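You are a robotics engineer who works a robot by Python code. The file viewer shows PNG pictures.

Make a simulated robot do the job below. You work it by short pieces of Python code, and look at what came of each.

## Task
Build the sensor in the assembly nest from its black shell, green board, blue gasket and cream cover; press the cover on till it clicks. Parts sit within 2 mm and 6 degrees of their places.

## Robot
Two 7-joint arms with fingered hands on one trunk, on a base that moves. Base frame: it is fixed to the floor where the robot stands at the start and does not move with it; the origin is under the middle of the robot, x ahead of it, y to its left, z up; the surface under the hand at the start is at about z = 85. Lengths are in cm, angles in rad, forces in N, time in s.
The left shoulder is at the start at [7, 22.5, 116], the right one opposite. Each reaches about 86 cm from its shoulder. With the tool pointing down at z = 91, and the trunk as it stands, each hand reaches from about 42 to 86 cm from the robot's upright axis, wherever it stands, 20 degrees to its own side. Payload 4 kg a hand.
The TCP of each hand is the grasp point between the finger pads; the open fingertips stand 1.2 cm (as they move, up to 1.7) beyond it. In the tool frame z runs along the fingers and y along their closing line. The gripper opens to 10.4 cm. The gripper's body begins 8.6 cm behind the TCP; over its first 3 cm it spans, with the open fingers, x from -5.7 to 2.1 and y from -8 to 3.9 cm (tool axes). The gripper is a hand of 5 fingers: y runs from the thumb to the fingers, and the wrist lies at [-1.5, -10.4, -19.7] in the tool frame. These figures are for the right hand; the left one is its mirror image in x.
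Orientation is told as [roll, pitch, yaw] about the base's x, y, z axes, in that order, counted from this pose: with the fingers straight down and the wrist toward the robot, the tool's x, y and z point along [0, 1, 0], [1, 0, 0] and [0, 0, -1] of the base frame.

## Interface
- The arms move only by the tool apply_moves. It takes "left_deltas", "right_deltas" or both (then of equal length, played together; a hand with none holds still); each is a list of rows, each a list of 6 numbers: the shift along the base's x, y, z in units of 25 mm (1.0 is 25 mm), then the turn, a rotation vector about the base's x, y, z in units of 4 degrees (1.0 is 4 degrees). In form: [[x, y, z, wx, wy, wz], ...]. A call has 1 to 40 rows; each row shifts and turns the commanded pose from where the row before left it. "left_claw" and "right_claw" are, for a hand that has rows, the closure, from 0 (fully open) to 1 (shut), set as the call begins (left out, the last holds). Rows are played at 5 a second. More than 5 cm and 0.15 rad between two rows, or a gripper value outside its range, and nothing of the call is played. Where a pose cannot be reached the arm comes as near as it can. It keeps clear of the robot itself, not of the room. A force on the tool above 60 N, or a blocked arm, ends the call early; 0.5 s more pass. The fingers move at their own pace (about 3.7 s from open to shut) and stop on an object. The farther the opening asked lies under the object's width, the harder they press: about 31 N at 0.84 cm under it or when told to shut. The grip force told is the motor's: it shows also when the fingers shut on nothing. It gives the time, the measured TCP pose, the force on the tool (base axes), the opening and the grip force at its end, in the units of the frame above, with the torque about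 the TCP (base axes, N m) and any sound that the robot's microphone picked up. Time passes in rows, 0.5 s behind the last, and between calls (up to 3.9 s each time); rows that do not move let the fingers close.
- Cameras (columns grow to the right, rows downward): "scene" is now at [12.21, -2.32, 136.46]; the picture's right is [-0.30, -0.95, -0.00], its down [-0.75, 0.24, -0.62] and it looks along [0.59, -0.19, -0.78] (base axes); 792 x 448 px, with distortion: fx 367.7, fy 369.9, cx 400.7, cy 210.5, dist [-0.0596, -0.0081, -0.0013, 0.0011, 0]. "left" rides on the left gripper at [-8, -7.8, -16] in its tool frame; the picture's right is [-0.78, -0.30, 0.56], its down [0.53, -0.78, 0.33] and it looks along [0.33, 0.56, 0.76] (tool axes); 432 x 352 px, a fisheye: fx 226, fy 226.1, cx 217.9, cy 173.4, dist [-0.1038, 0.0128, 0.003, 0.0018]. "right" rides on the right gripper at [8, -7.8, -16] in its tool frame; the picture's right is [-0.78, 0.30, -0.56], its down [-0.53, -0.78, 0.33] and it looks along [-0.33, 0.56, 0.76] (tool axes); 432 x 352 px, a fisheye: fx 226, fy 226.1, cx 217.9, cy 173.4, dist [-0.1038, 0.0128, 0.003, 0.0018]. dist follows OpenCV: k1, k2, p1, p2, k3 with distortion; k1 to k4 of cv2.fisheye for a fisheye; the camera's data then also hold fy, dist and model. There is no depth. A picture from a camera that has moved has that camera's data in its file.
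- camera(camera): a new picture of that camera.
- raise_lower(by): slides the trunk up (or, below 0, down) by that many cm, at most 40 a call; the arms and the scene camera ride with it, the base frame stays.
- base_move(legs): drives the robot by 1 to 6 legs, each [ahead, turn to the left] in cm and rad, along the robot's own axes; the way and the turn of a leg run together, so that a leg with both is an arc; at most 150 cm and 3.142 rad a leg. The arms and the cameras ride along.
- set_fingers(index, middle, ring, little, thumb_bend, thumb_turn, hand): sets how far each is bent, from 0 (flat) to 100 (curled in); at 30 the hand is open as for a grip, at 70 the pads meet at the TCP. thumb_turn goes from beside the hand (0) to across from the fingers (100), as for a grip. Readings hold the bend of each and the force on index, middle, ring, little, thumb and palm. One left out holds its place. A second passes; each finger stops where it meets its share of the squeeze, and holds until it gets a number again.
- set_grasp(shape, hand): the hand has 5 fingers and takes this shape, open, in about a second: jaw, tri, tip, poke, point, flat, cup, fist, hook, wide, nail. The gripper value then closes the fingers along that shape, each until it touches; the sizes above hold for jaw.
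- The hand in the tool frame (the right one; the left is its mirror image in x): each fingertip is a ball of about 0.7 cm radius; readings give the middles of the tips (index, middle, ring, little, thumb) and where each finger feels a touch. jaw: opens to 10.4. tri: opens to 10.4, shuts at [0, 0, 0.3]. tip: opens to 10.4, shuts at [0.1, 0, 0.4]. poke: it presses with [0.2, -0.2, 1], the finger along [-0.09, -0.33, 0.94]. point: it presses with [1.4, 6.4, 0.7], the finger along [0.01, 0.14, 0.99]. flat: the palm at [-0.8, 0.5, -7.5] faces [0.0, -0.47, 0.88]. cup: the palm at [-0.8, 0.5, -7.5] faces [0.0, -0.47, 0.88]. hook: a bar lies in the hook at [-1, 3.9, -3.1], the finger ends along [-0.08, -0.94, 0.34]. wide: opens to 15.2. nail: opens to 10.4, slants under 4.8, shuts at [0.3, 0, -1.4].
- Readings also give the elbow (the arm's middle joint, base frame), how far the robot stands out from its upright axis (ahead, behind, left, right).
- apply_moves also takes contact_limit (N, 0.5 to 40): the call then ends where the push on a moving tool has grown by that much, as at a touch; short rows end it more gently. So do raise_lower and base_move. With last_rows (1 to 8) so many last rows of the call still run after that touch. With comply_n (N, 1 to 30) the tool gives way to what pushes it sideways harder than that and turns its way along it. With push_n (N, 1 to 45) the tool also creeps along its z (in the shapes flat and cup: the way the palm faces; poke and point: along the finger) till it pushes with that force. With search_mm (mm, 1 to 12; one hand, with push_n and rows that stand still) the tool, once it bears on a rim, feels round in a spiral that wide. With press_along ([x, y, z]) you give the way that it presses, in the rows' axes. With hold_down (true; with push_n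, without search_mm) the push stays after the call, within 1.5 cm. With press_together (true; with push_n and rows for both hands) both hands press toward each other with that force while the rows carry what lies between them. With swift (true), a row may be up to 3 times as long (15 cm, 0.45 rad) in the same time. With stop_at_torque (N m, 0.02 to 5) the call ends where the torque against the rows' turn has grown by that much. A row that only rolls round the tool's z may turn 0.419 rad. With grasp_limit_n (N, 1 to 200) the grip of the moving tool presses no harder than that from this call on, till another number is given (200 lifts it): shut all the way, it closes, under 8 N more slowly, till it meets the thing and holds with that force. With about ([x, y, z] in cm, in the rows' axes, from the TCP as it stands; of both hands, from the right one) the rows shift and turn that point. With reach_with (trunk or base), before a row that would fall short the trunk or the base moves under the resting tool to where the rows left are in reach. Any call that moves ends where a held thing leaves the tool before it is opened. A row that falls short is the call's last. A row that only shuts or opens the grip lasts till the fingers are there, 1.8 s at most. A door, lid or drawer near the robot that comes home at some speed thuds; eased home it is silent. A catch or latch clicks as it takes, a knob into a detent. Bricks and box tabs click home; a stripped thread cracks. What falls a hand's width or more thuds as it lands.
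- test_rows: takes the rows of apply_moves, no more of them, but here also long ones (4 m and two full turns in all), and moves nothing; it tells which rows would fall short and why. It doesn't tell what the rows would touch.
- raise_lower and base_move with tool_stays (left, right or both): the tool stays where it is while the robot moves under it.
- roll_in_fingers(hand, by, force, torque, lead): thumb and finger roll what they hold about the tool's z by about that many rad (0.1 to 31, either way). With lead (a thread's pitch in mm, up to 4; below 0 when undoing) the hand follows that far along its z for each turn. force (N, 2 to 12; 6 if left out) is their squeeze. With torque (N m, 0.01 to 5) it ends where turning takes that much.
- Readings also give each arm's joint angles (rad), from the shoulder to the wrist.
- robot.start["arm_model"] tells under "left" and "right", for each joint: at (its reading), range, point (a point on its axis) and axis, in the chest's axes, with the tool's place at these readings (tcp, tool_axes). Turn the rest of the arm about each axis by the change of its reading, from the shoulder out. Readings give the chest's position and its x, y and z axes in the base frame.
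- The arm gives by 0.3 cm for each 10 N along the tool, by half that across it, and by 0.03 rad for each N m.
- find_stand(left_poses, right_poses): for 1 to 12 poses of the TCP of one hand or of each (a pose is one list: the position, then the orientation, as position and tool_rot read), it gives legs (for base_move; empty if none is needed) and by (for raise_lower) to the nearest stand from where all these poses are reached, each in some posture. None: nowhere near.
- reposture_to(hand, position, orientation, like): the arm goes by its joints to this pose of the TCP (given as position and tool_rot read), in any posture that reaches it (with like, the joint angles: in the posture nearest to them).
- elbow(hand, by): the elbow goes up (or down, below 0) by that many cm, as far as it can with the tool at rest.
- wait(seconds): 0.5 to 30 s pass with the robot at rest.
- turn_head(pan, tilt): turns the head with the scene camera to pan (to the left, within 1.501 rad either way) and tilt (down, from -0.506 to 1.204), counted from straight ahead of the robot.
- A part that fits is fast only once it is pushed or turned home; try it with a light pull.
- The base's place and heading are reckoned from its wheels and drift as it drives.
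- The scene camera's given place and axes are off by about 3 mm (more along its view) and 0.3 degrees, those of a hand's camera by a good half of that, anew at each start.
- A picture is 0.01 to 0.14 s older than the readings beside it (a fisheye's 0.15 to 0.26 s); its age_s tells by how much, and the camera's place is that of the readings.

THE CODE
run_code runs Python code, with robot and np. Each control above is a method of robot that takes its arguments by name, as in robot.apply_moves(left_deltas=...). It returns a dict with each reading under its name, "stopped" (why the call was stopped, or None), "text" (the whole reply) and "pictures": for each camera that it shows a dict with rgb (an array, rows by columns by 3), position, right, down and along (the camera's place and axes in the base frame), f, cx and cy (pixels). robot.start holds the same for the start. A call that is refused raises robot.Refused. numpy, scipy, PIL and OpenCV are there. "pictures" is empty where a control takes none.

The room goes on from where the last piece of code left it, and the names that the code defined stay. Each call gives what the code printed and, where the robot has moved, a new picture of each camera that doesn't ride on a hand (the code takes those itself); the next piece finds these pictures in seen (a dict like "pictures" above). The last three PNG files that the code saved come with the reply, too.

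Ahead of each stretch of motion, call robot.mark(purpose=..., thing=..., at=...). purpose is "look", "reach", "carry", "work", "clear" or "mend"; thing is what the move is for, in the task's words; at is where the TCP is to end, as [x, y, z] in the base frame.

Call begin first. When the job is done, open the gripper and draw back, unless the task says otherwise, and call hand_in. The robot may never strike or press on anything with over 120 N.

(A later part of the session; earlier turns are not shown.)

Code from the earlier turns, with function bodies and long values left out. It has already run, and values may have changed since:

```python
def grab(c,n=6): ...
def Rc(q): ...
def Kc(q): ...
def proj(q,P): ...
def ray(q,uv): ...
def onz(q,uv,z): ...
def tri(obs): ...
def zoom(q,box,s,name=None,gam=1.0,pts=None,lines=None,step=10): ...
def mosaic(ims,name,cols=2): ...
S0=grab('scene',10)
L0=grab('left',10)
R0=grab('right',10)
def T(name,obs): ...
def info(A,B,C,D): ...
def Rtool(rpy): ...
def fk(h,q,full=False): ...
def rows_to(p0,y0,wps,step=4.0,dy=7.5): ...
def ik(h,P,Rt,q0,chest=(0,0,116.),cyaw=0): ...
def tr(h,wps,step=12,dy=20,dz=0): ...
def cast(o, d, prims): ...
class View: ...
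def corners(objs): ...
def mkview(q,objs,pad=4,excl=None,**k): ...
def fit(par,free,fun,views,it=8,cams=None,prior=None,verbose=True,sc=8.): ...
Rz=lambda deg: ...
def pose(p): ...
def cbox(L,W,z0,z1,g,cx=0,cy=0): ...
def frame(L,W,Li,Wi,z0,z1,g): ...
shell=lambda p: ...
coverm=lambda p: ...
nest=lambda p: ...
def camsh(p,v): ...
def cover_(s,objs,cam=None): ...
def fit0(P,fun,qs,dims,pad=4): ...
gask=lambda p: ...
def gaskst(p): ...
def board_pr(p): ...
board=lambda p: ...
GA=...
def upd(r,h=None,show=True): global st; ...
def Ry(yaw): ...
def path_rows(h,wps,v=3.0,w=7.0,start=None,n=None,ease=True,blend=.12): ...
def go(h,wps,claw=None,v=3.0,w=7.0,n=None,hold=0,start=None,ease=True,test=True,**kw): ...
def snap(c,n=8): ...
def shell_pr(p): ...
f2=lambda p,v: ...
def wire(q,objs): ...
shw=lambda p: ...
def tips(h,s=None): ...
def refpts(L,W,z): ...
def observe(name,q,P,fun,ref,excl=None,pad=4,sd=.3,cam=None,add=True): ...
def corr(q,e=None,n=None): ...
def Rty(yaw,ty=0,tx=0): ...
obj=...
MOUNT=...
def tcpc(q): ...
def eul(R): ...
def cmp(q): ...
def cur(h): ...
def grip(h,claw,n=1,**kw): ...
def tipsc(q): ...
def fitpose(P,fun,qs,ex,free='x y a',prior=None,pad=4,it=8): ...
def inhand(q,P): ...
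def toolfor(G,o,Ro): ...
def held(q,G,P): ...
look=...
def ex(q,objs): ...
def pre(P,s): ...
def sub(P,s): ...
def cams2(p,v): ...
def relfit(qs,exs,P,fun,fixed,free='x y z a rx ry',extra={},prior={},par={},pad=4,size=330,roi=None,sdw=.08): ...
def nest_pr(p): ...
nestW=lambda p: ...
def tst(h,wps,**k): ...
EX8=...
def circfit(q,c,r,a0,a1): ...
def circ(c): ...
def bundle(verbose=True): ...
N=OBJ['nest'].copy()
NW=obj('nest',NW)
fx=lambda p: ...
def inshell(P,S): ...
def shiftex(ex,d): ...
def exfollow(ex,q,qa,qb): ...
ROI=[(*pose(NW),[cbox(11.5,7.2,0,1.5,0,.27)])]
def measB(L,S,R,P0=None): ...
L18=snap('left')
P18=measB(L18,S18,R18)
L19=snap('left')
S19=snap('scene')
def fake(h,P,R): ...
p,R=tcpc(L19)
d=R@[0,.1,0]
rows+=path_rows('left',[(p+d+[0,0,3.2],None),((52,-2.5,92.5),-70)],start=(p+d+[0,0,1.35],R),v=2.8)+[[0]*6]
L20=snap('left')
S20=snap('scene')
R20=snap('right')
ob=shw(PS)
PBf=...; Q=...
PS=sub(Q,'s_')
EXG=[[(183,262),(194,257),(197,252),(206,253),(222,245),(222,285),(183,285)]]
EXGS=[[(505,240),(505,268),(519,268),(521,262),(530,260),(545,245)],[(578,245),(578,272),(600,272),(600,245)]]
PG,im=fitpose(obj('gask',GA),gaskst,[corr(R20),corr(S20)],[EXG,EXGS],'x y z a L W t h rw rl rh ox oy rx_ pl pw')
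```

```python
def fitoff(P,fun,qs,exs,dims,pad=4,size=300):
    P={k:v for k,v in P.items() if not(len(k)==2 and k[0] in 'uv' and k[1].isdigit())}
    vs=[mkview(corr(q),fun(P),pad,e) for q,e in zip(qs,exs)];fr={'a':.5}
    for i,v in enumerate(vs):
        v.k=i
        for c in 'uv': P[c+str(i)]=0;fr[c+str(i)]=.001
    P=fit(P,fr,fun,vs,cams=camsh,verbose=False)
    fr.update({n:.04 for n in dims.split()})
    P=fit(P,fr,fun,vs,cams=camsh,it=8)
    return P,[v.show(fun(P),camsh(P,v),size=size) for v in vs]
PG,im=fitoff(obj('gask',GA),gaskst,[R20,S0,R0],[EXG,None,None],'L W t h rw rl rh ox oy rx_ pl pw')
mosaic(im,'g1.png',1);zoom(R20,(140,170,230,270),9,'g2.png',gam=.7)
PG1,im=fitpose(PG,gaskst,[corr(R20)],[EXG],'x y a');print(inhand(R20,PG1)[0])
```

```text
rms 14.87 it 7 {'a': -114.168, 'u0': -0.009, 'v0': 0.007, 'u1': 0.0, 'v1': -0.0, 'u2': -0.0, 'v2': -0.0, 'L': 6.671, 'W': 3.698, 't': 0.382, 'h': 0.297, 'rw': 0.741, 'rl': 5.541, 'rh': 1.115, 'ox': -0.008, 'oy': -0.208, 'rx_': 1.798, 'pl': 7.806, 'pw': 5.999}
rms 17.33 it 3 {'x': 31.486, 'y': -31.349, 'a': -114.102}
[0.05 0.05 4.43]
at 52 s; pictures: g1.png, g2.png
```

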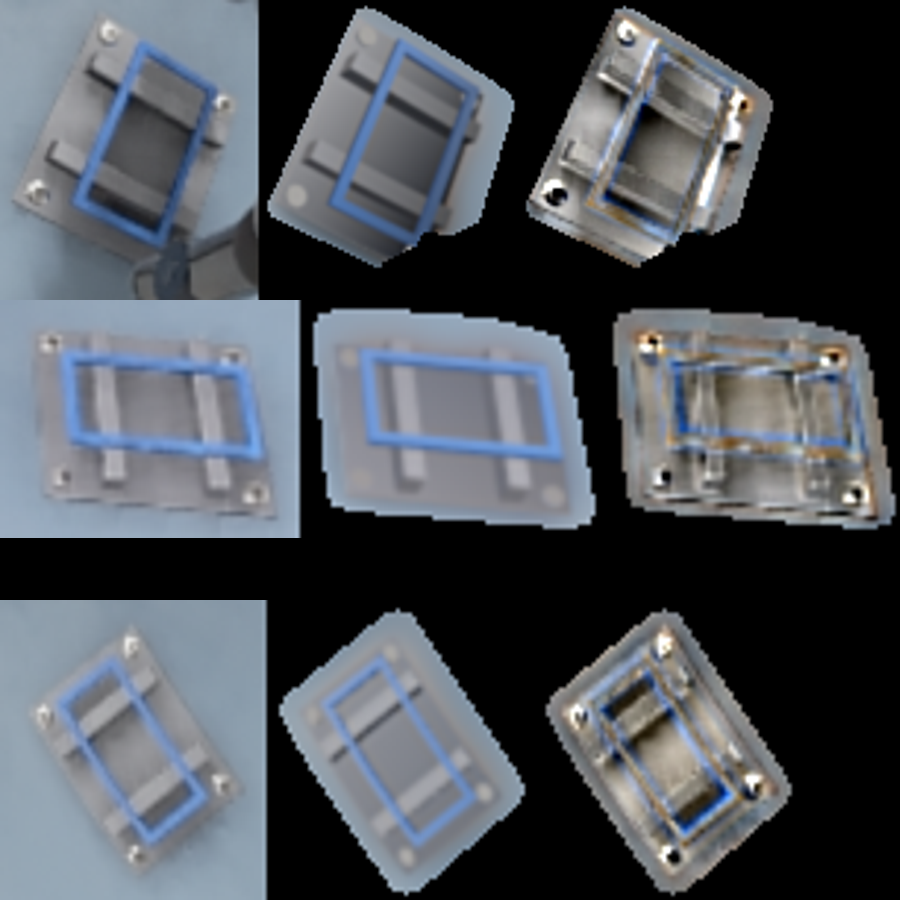

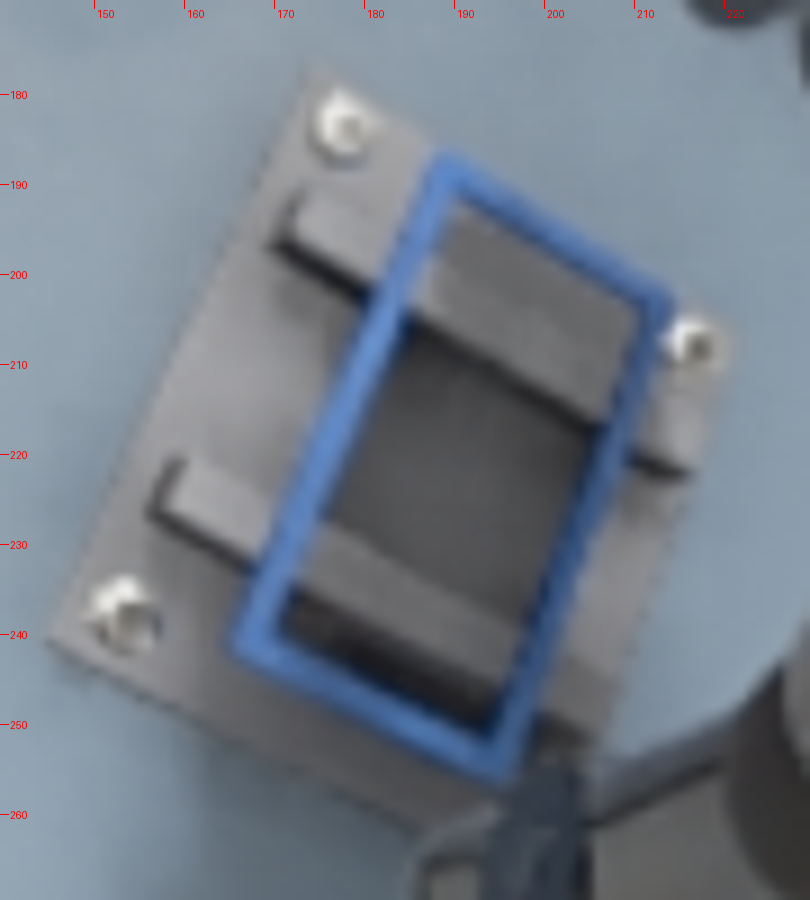

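```python
s0,r0,r20=corr(S0),corr(R0),corr(R20)
for a,b in [((518,260),(64,217.5)),((559.3,263.5),(85.3,250.6)),((520.5,290.5),(43,234.5)),((564.5,294.3),(65,267.8)),((530.3,291),(45.5,240.5)),((534.8,291.3),(48,243.8)),((554,293.2),(57.5,260)),((558.6,293.5),(60.5,263.8)),((521.8,263.3),(59.5,221.8)),((561.2,267),(81,253.7)),((564.8,285),(68.5,263.6)),((523.6,281.6),(47.6,231.4))]:
    T('',[(s0,a),(r0,b)])
p,R=tcpc(R20)
robot.mark(purpose='reach',thing='blue gasket',at=[31.5,-31.4,86.7])
r=go('right',[((31.48,-31.38,87.6),65.9)],claw=.235,v=1.3,hold=1)
R21=snap('right');S21=snap('scene');L21=snap('left');cmp(R21)
og=gask(obj('gask',GA))
def lookt(q,c,half,s,qt,gam=.7,objs=None):
    q=corr(q);u,v=proj(q,c)[0].astype(int);return zoom(q,(u-half,v-half,u+half,v+half),s,gam=gam,pts=proj(q,tipsc(qt)[[0,1,4]]),lines=wire(q,objs) if objs else None)
c=og[0][0]
mosaic([lookt(R21,c,57,7,R21),lookt(S21,c,44,9,R21),lookt(L21,c,28,14,R21)],'a.png')
```

```text
[ 35.49 -29.56  85.47] [array([-0.1, -0. ]), array([0. , 0.1])]
 [ 32.7  -35.46  85.76] [array([-0.2, -0.2]), array([0. , 0.3])]
 [ 30.53 -27.33  85.45] [array([0.2, 0.1]), array([-0. , -0.2])]
 [ 27.81 -33.34  85.61] [array([-0.3, -0.2]), array([0.1, 0.3])]
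 [ 29.87 -28.37  86.03] [array([-0.5, -0.3]), array([0. , 0.5])]
 [ 29.65 -29.03  85.96] [array([-0.6, -0.4]), array([0.1, 0.6])]
 [ 28.32 -31.65  86.07] [array([-0.1, -0. ]), array([0. , 0.1])]
 [ 28.06 -32.36  85.98] [array([0.1, 0. ]), array([-0. , -0.1])]
 [ 34.31 -29.33  86.44] [array([-0., -0.]), array([0., 0.])]
 [ 31.8  -35.    86.37] [array([-0.2, -0.1]), array([0. , 0.2])]
 [ 28.92 -33.72  86.44] [array([-0.6, -0.3]), array([0.1, 0.6])]
 [ 31.5  -28.09  86.23] [array([-0.3, -0.2]), array([0. , 0.4])]
time: 53.4
right_position: [31.63, -31.54, 87.52]
right_tool_rot: [0.003, 0.0, 1.15]
right_ft_force: [0.1, -0.4, 0.2]
right_gripper_width: 8.01
right_gripper_force: 0.0
right_finger forces: [0.0, 0.0, 0.1, 0.1, 0.0, 0.0]
right_fingertips: [[0.9, 4.62, 0.35], [-0.93, 4.59, 0.43], [-2.52, -0.71, -5.47], [-3.71, -0.83, -6.15], [-0.04, -4.64, 0.25]]
right_joint angles: [1.794, 1.808, -2.086, 2.288, 1.81, -0.897, -0.843]
right joints allow a turn about the tool's z of: [0.524, -3.316]
chest position: [-0.03, -0.12, 115.86]
cam [ 31.52 -31.42  87.51] [ 0.19  0.06 66.  ] read [ 31.63 -31.54  87.52] [ 0.17  0.   65.89] fk [ 31.5  -31.49  87.75] [ 0.15 -0.01 65.97]
at 53 s; pictures: scene, a.png
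```

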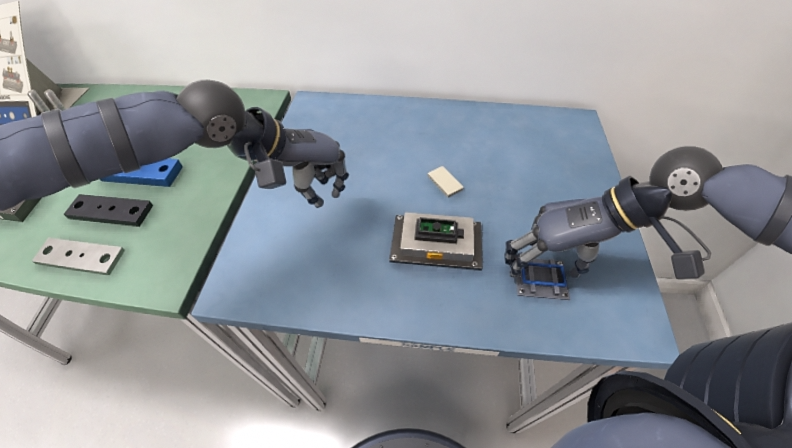

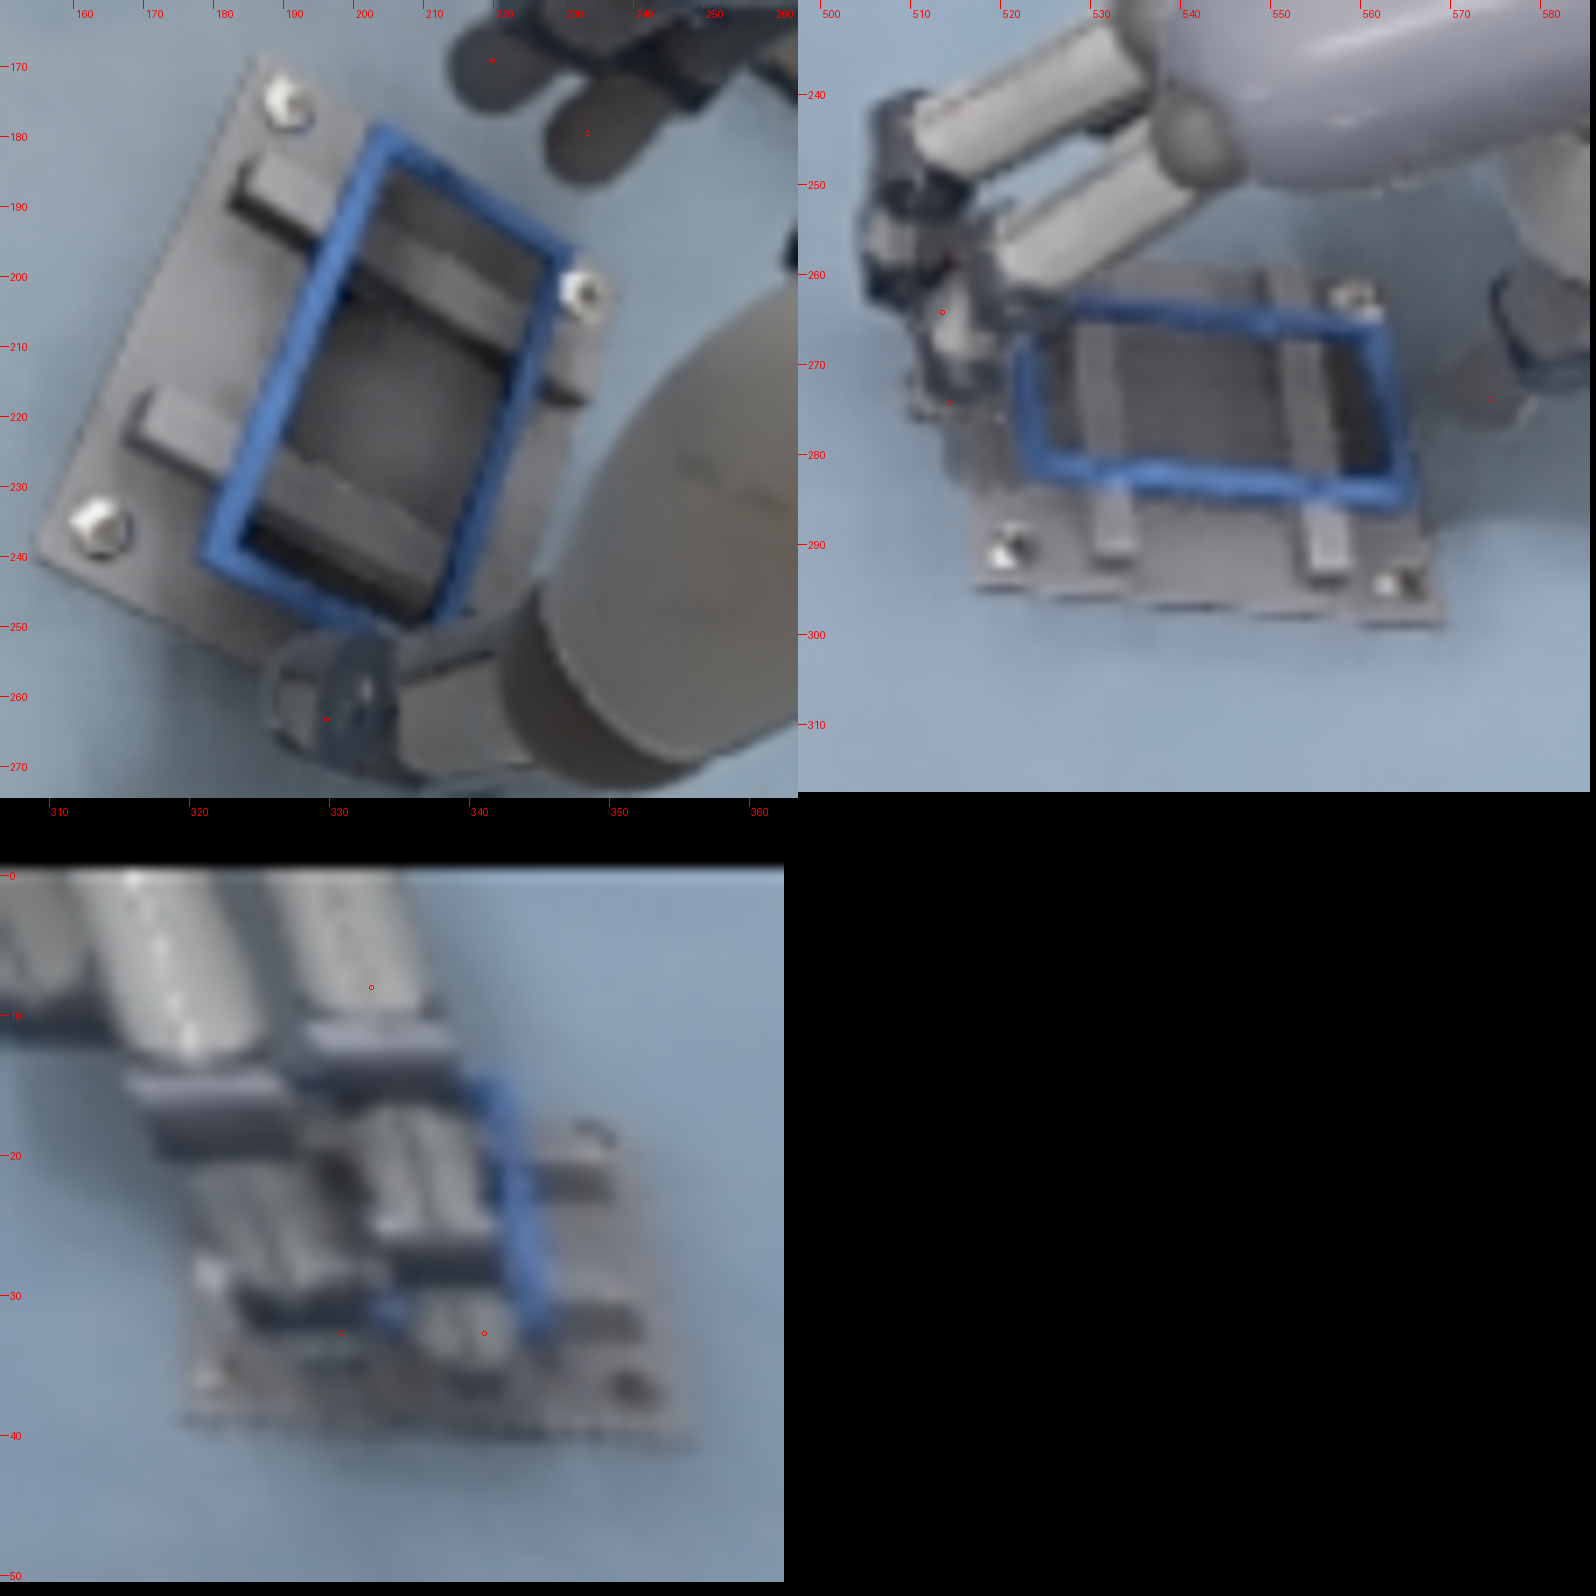

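```python
def blue(q):
    a=q['rgb'];b=(a[...,2]-a[...,0])/(a.sum(-1)+60)*400;return {**q,'rgb':np.repeat(np.clip(b,0,255)[...,None],3,-1)+30}
GA.update(L=6.65,W=3.65,t=.4,h=.3)
EXG21=[[(185,258),(192,249),(205,249),(214,248),(226,243),(226,285),(183,285)]]
PG,im=fitpose(obj('gask',GA),gask,[blue(corr(q)) for q in (R21,S0,R0)],[EXG21,None,None],'x y z a',pad=2)
PG2,im=fitpose(dict(PG,z=86.08),gask,[blue(corr(R21))],[EXG21],'x y a',pad=2);print(inhand(R21,PG2)[0])
r=go('right',[((PG2['x'],PG2['y'],86.6),65.9)],v=.35,claw=.28,hold=1,contact_limit=2.5)
r=grip('right',1.0,grasp_limit_n=5)
R22=snap('right');S22=snap('scene');L22=snap('left');cmp(R22)
mosaic([lookt(R22,c,57,7,R22),lookt(S22,c,44,9,R22),lookt(L22,c,28,14,R22)],'b.png')
```

```text
rms 11.44 it 0 {'x': 31.536, 'y': -31.434, 'z': 86.22, 'a': -114.083}
rms 9.89 it 0 {'x': 31.575, 'y': -31.399, 'a': -113.749}
[-0.04  0.04  1.42]
time: 54.7
right_position: [31.32, -31.49, 86.74]
right_tool_rot: [0.001, 0.0, 1.15]
right_ft_force: [-0.6, -0.4, -0.6]
right_gripper_width: 7.71
right_gripper_force: 0.2
right_finger forces: [0.0, 0.1, 0.0, 0.0, 0.0, 0.0]
right_fingertips: [[0.95, 4.35, 0.38], [-0.82, 4.44, 0.41], [-2.52, -0.71, -5.47], [-3.71, -0.83, -6.15], [-0.04, -4.64, 0.25]]
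right_joint angles: [1.778, 1.803, -2.105, 2.281, 1.799, -0.867, -0.855]
right joints allow a turn about the tool's z of: [0.698, -3.316]
chest position: [-0.03, -0.12, 115.86]
time: 56.2
left_mean force: [-0.13, -0.08, 0.0]
right_position: [31.33, -31.5, 86.74]
right_tool_rot: [0.003, 0.0, 1.15]
right_ft_force: [0.7, 0.1, 0.3]
right_mean force: [0.03, 0.02, 0.02]
right_gripper_width: 6.26
right_gripper_force: 4.6
right_finger forces: [2.0, 2.5, 0.0, 0.0, 4.5, 0.1]
right_fingertips: [[0.89, 3.58, 0.39], [-0.86, 3.61, 0.42], [-2.56, -0.69, -5.94], [-3.55, -0.76, -6.58], [-0.05, -4.1, 0.24]]
right_touch: [[0.94, 3.11, 0.35], [-0.8, 3.06, 0.43], -, -, [-0.03, -3.51, 0.34]]
right_joint angles: [1.778, 1.803, -2.105, 2.281, 1.799, -0.867, -0.855]
right joints allow a turn about the tool's z of: [0.698, -3.316]
chest position: [-0.02, -0.12, 115.86]
cam [ 31.57 -31.39  86.65] [ 0.18 -0.08 65.99] read [ 31.33 -31.5   86.74] [ 0.17  0.   65.89] fk [ 31.43 -31.55  86.89] [ 0.08 -0.02 65.82]
at 56 s; pictures: scene, b.png
```

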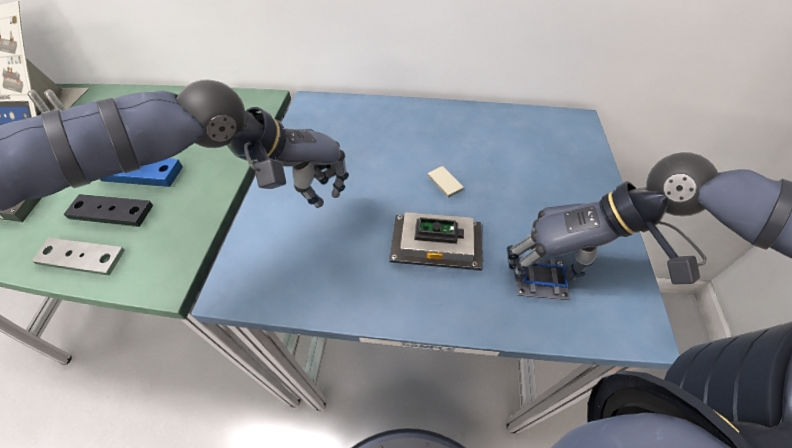

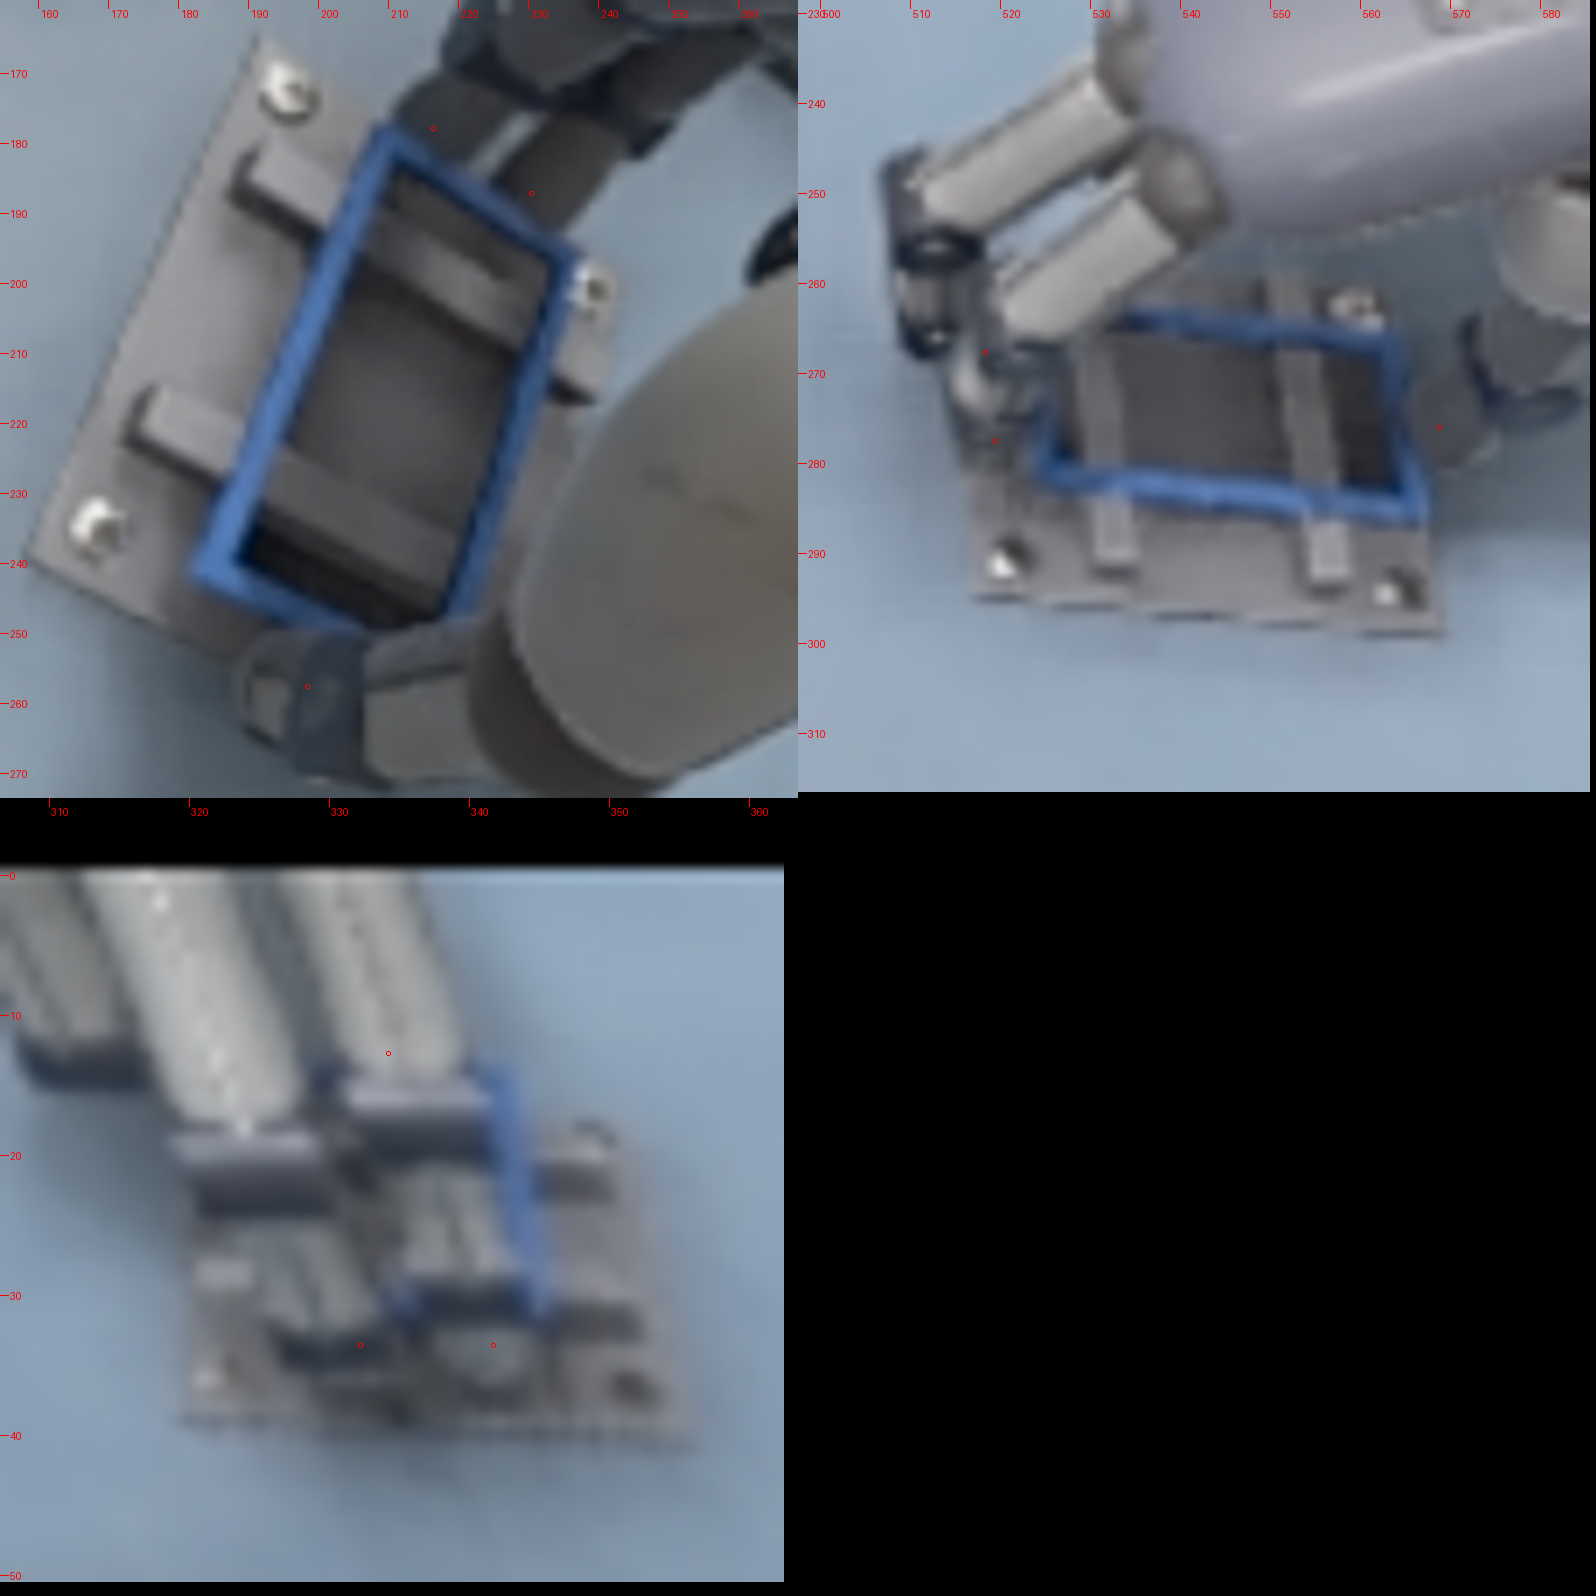

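```python
EXRg=[[(187,258),(190,251),(195,248),(207,249),(219,247),(226,242),(229,229),(236,216),(250,203),(270,192),(300,192),(300,300),(183,285)],[(210,176),(216,168),(220,158),(240,135),(290,125),(320,150),(300,200),(259,203),(259,185),(246,183),(234,193),(222,184)]]
PG3,im=fitpose(dict(PG2,z=86.13,x=PG2['x']-.1,y=PG2['y']-.22),gask,[blue(corr(R22))],[EXRg],'x y a',pad=2)
GG=inhand(R22,PG3);print(GG[0])
pt,Rt=toolfor(GG,pose(PS)[0]+[0,0,2.27+.45],Rz(PS['a']));print(pt,eul(Rt))
robot.mark(purpose='carry',thing='blue gasket',at=list(map(float,pt-[0,0,1.3])))
p,R=tcpc(R22)
r=go('right',[(p+[0,0,1.6],None),(p+[1.5,1.7,5.2],None),(pt+[-1.2,-1.4,1.7],Rt),(pt+[0,0,1],Rt),(pt,Rt)],v=1.7,hold=1)
if r:
    R23=snap('right');S23=snap('scene');L23=snap('left');cmp(R23)
    c=N[:3]+[0,0,1.5]
    mosaic([lookt(R23,c,57,7,R23),lookt(S23,c,40,10,R23),lookt(L23,c,40,10,R23)],'a.png')
```

```text
rms 9.70 it 0 {'x': 31.615, 'y': -31.572, 'a': -114.563}
[-0.12 -0.15  0.52]
[ 42.96 -17.79  90.8 ] [ 0.18 -0.08 66.26]
time: 59.8
right_position: [42.98, -17.93, 91.06]
right_tool_rot: [-0.004, 0.0, 1.148]
right_ft_force: [-0.2, 0.3, 0.4]
right_gripper_width: 6.27
right_gripper_force: 4.8
right_finger forces: [2.0, 2.6, 0.1, 0.0, 4.6, 0.0]
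right_fingertips: [[0.89, 3.58, 0.39], [-0.86, 3.61, 0.42], [-2.61, -0.46, -6.4], [-3.67, -0.56, -6.83], [-0.11, -4.13, 0.3]]
right_touch: [[0.96, 3.11, 0.42], [-0.81, 3.01, 0.44], -, -, [-0.08, -3.52, 0.31]]
right_joint angles: [1.784, 1.161, -2.002, 2.154, 1.663, -0.695, -0.253]
right joints allow a turn about the tool's z of: [2.618, -3.142]
chest position: [0.02, -0.02, 116.1]
cam [ 43.04 -17.85  90.92] [-0.2   0.09 65.93] read [ 42.98 -17.93  91.06] [-0.23  0.   65.78] fk [ 42.98 -18.04  91.04] [-0.26  0.05 65.83]
at 60 s; pictures: scene, a.png
```

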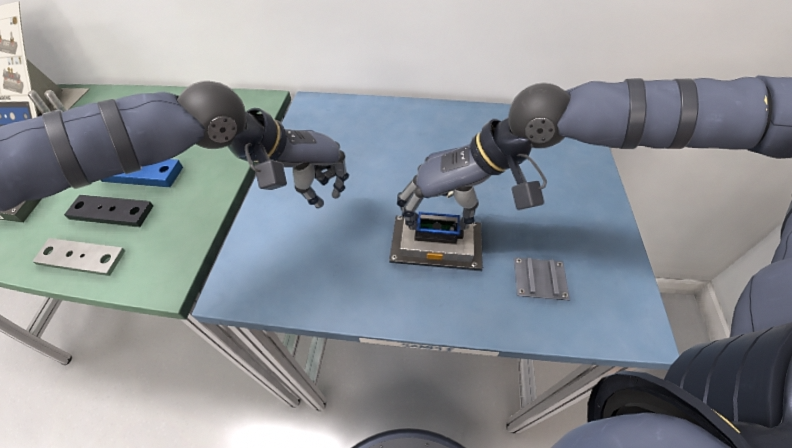

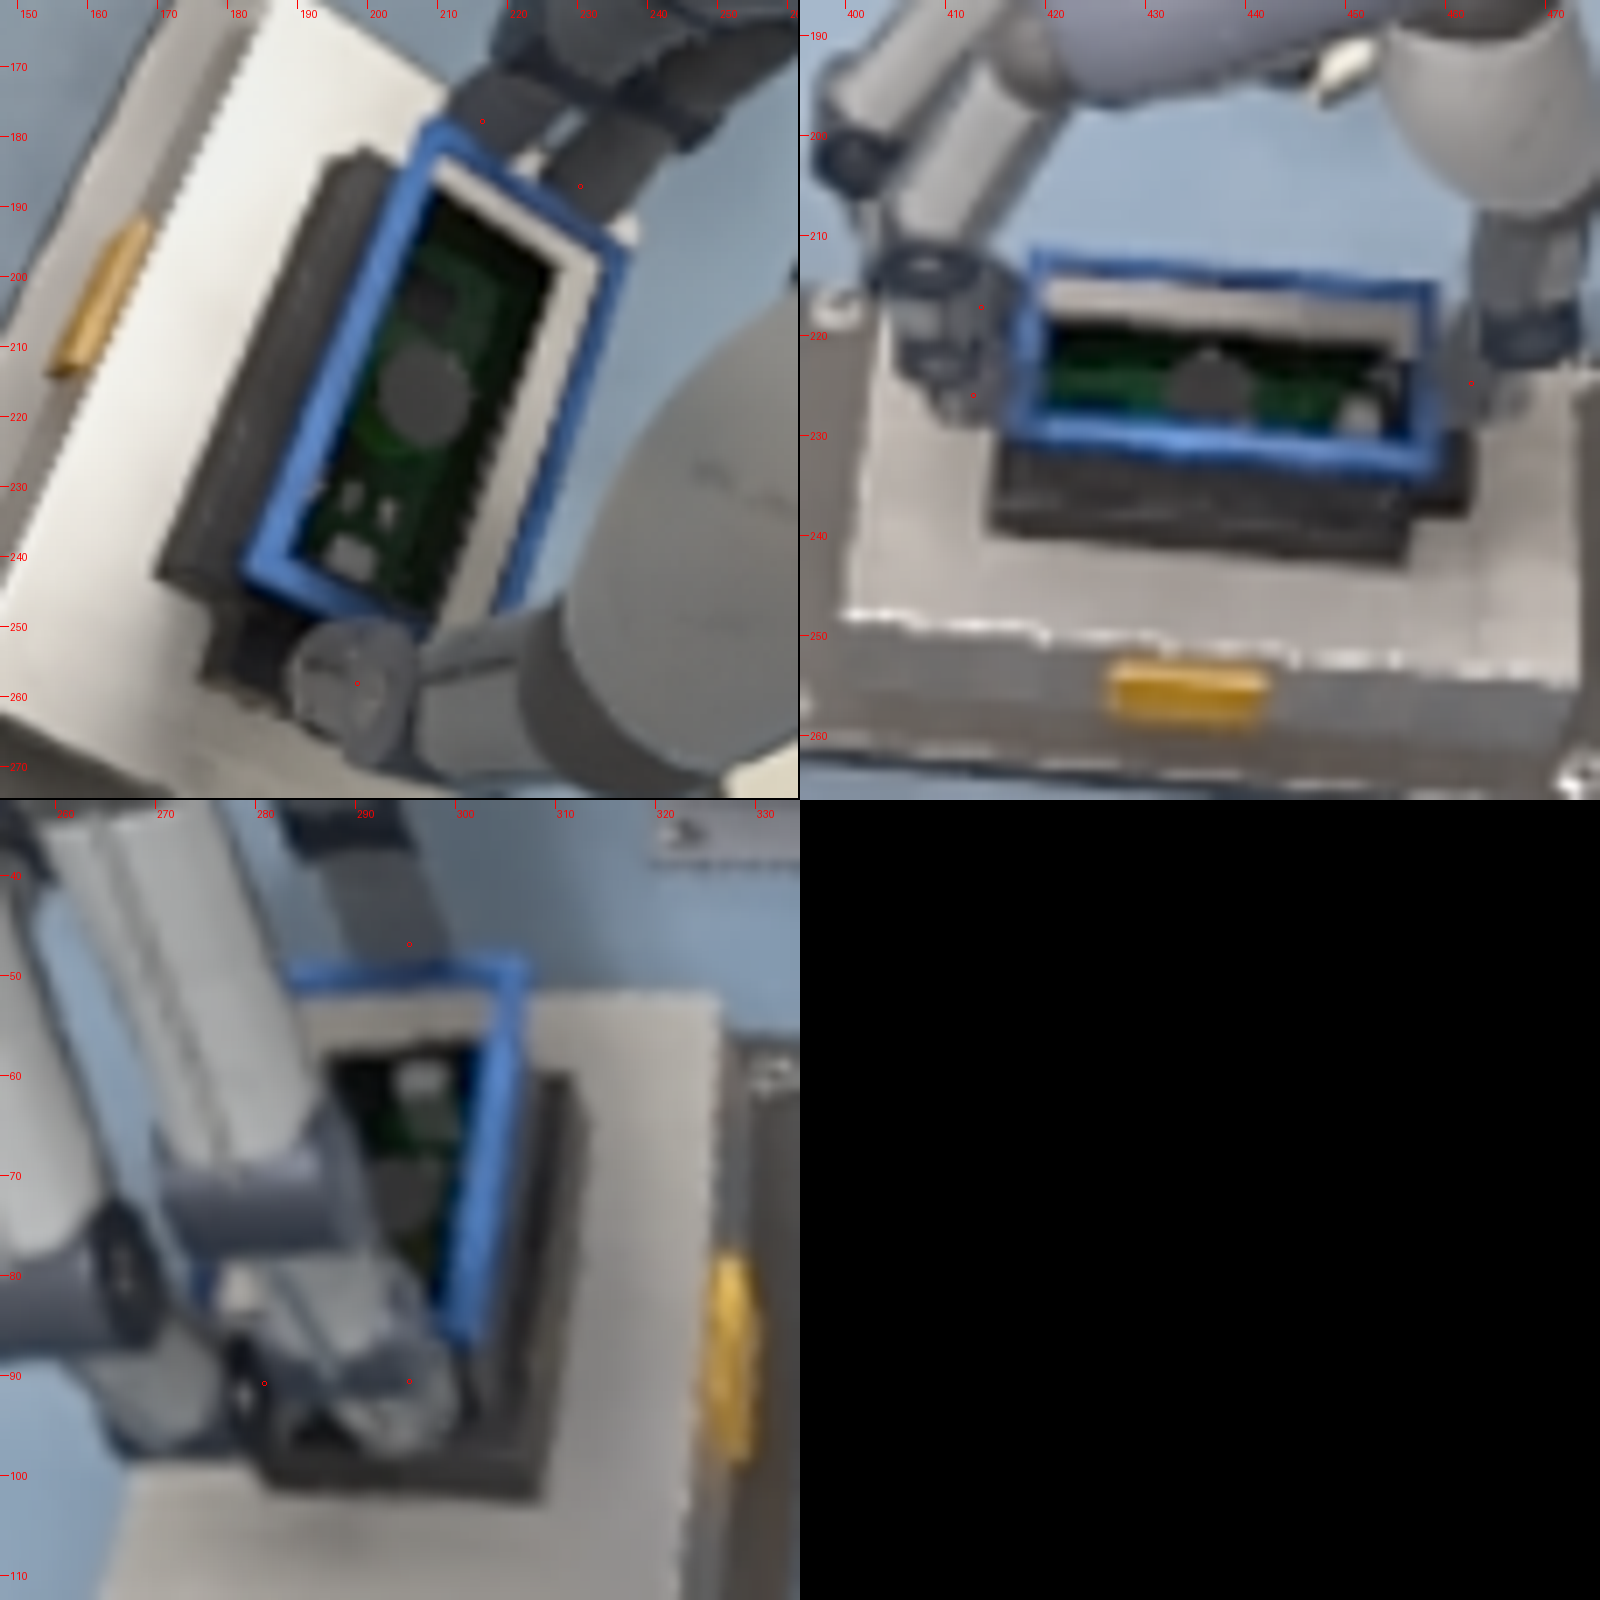

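```python
def lum(q,k=.45):
    Y=(q['rgb']@[.299,.587,.114])[...,None];return {**q,'rgb':Y+k*(q['rgb']-Y)}
EXSg=[[(396,190),(396,205),(401,212),(404,224),(409,230),(415,230),(417,213),(415,208),(424,197),(424,190)],[(452,185),(456,200),(461,208),(460,220),(460,230),(468,230),(475,222),(477,185)]]
EXLg=[[(245,25),(278,28),(284,48),(287,59),(291,68),(293,77),(297,80),(299,87),(301,93),(298,98),(292,99),(280,99),(264,100),(245,90)],[(283,28),(297,28),(301,47),(289,48)]]
fx2=lambda p:nest(NW)+shell(sub(p,'s_'))+board(PBf)
PBf.update(rx=0,ry=0)
def measG(R,S,L,P0=None,extra={}):
    Q,P=relfit([lum(R),lum(S),lum(L)],[EXRg,exfollow(EXSg,S,R23,R),exfollow(EXLg,L,R23,R)],P0 or held(R,GG,GA),gask,fx2,par=pre(PS,'s_'),size=400,roi=ROI,extra=extra)
    inshell(P,sub(Q,'s_'));mosaic([lookt(R,c,57,7,R),lookt(S,c,40,10,R),lookt(L,c,40,10,R)],'a.png');return Q,P
Q,P23=measG(R23,S23,L23,extra={**{'o_'+k:.03 for k in 'L W t h'.split()},'s_x':.03,'s_y':.03,'s_a':.4})
```

```text
rms 13.01 it 3 {'cu0': 0.018, 'cv0': 0.038, 'cw0': -0.18, 'cz0': 0.276, 'cu1': -0.026, 'cv1': 0.025, 'cw1': 0.063, 'cz1': -0.139, 'cu2': 0.108, 'cv2': -0.091, 'cw2': 0.01, 'cz2': 0.119, 'o_x': 43.091, 'o_y': -18.131, 'o_z': 90.472, 'o_a': -113.073, 'o_rx': -1.393, 'o_ry': 1.649, 'o_L': 6.606, 'o_W': 3.638, 'o_t': 0.343, 'o_h': 0.186, 's_x': 42.991, 's_y': -17.947, 's_a': -114.326}
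in nest frame u,v,z [0.12 0.12 2.5 ] yaw 0.78 rx,ry -1.4 1.6
in shell frame [0.13 0.17 2.91] yaw 1.25
at 60 s; pictures: fit.png, a.png
```

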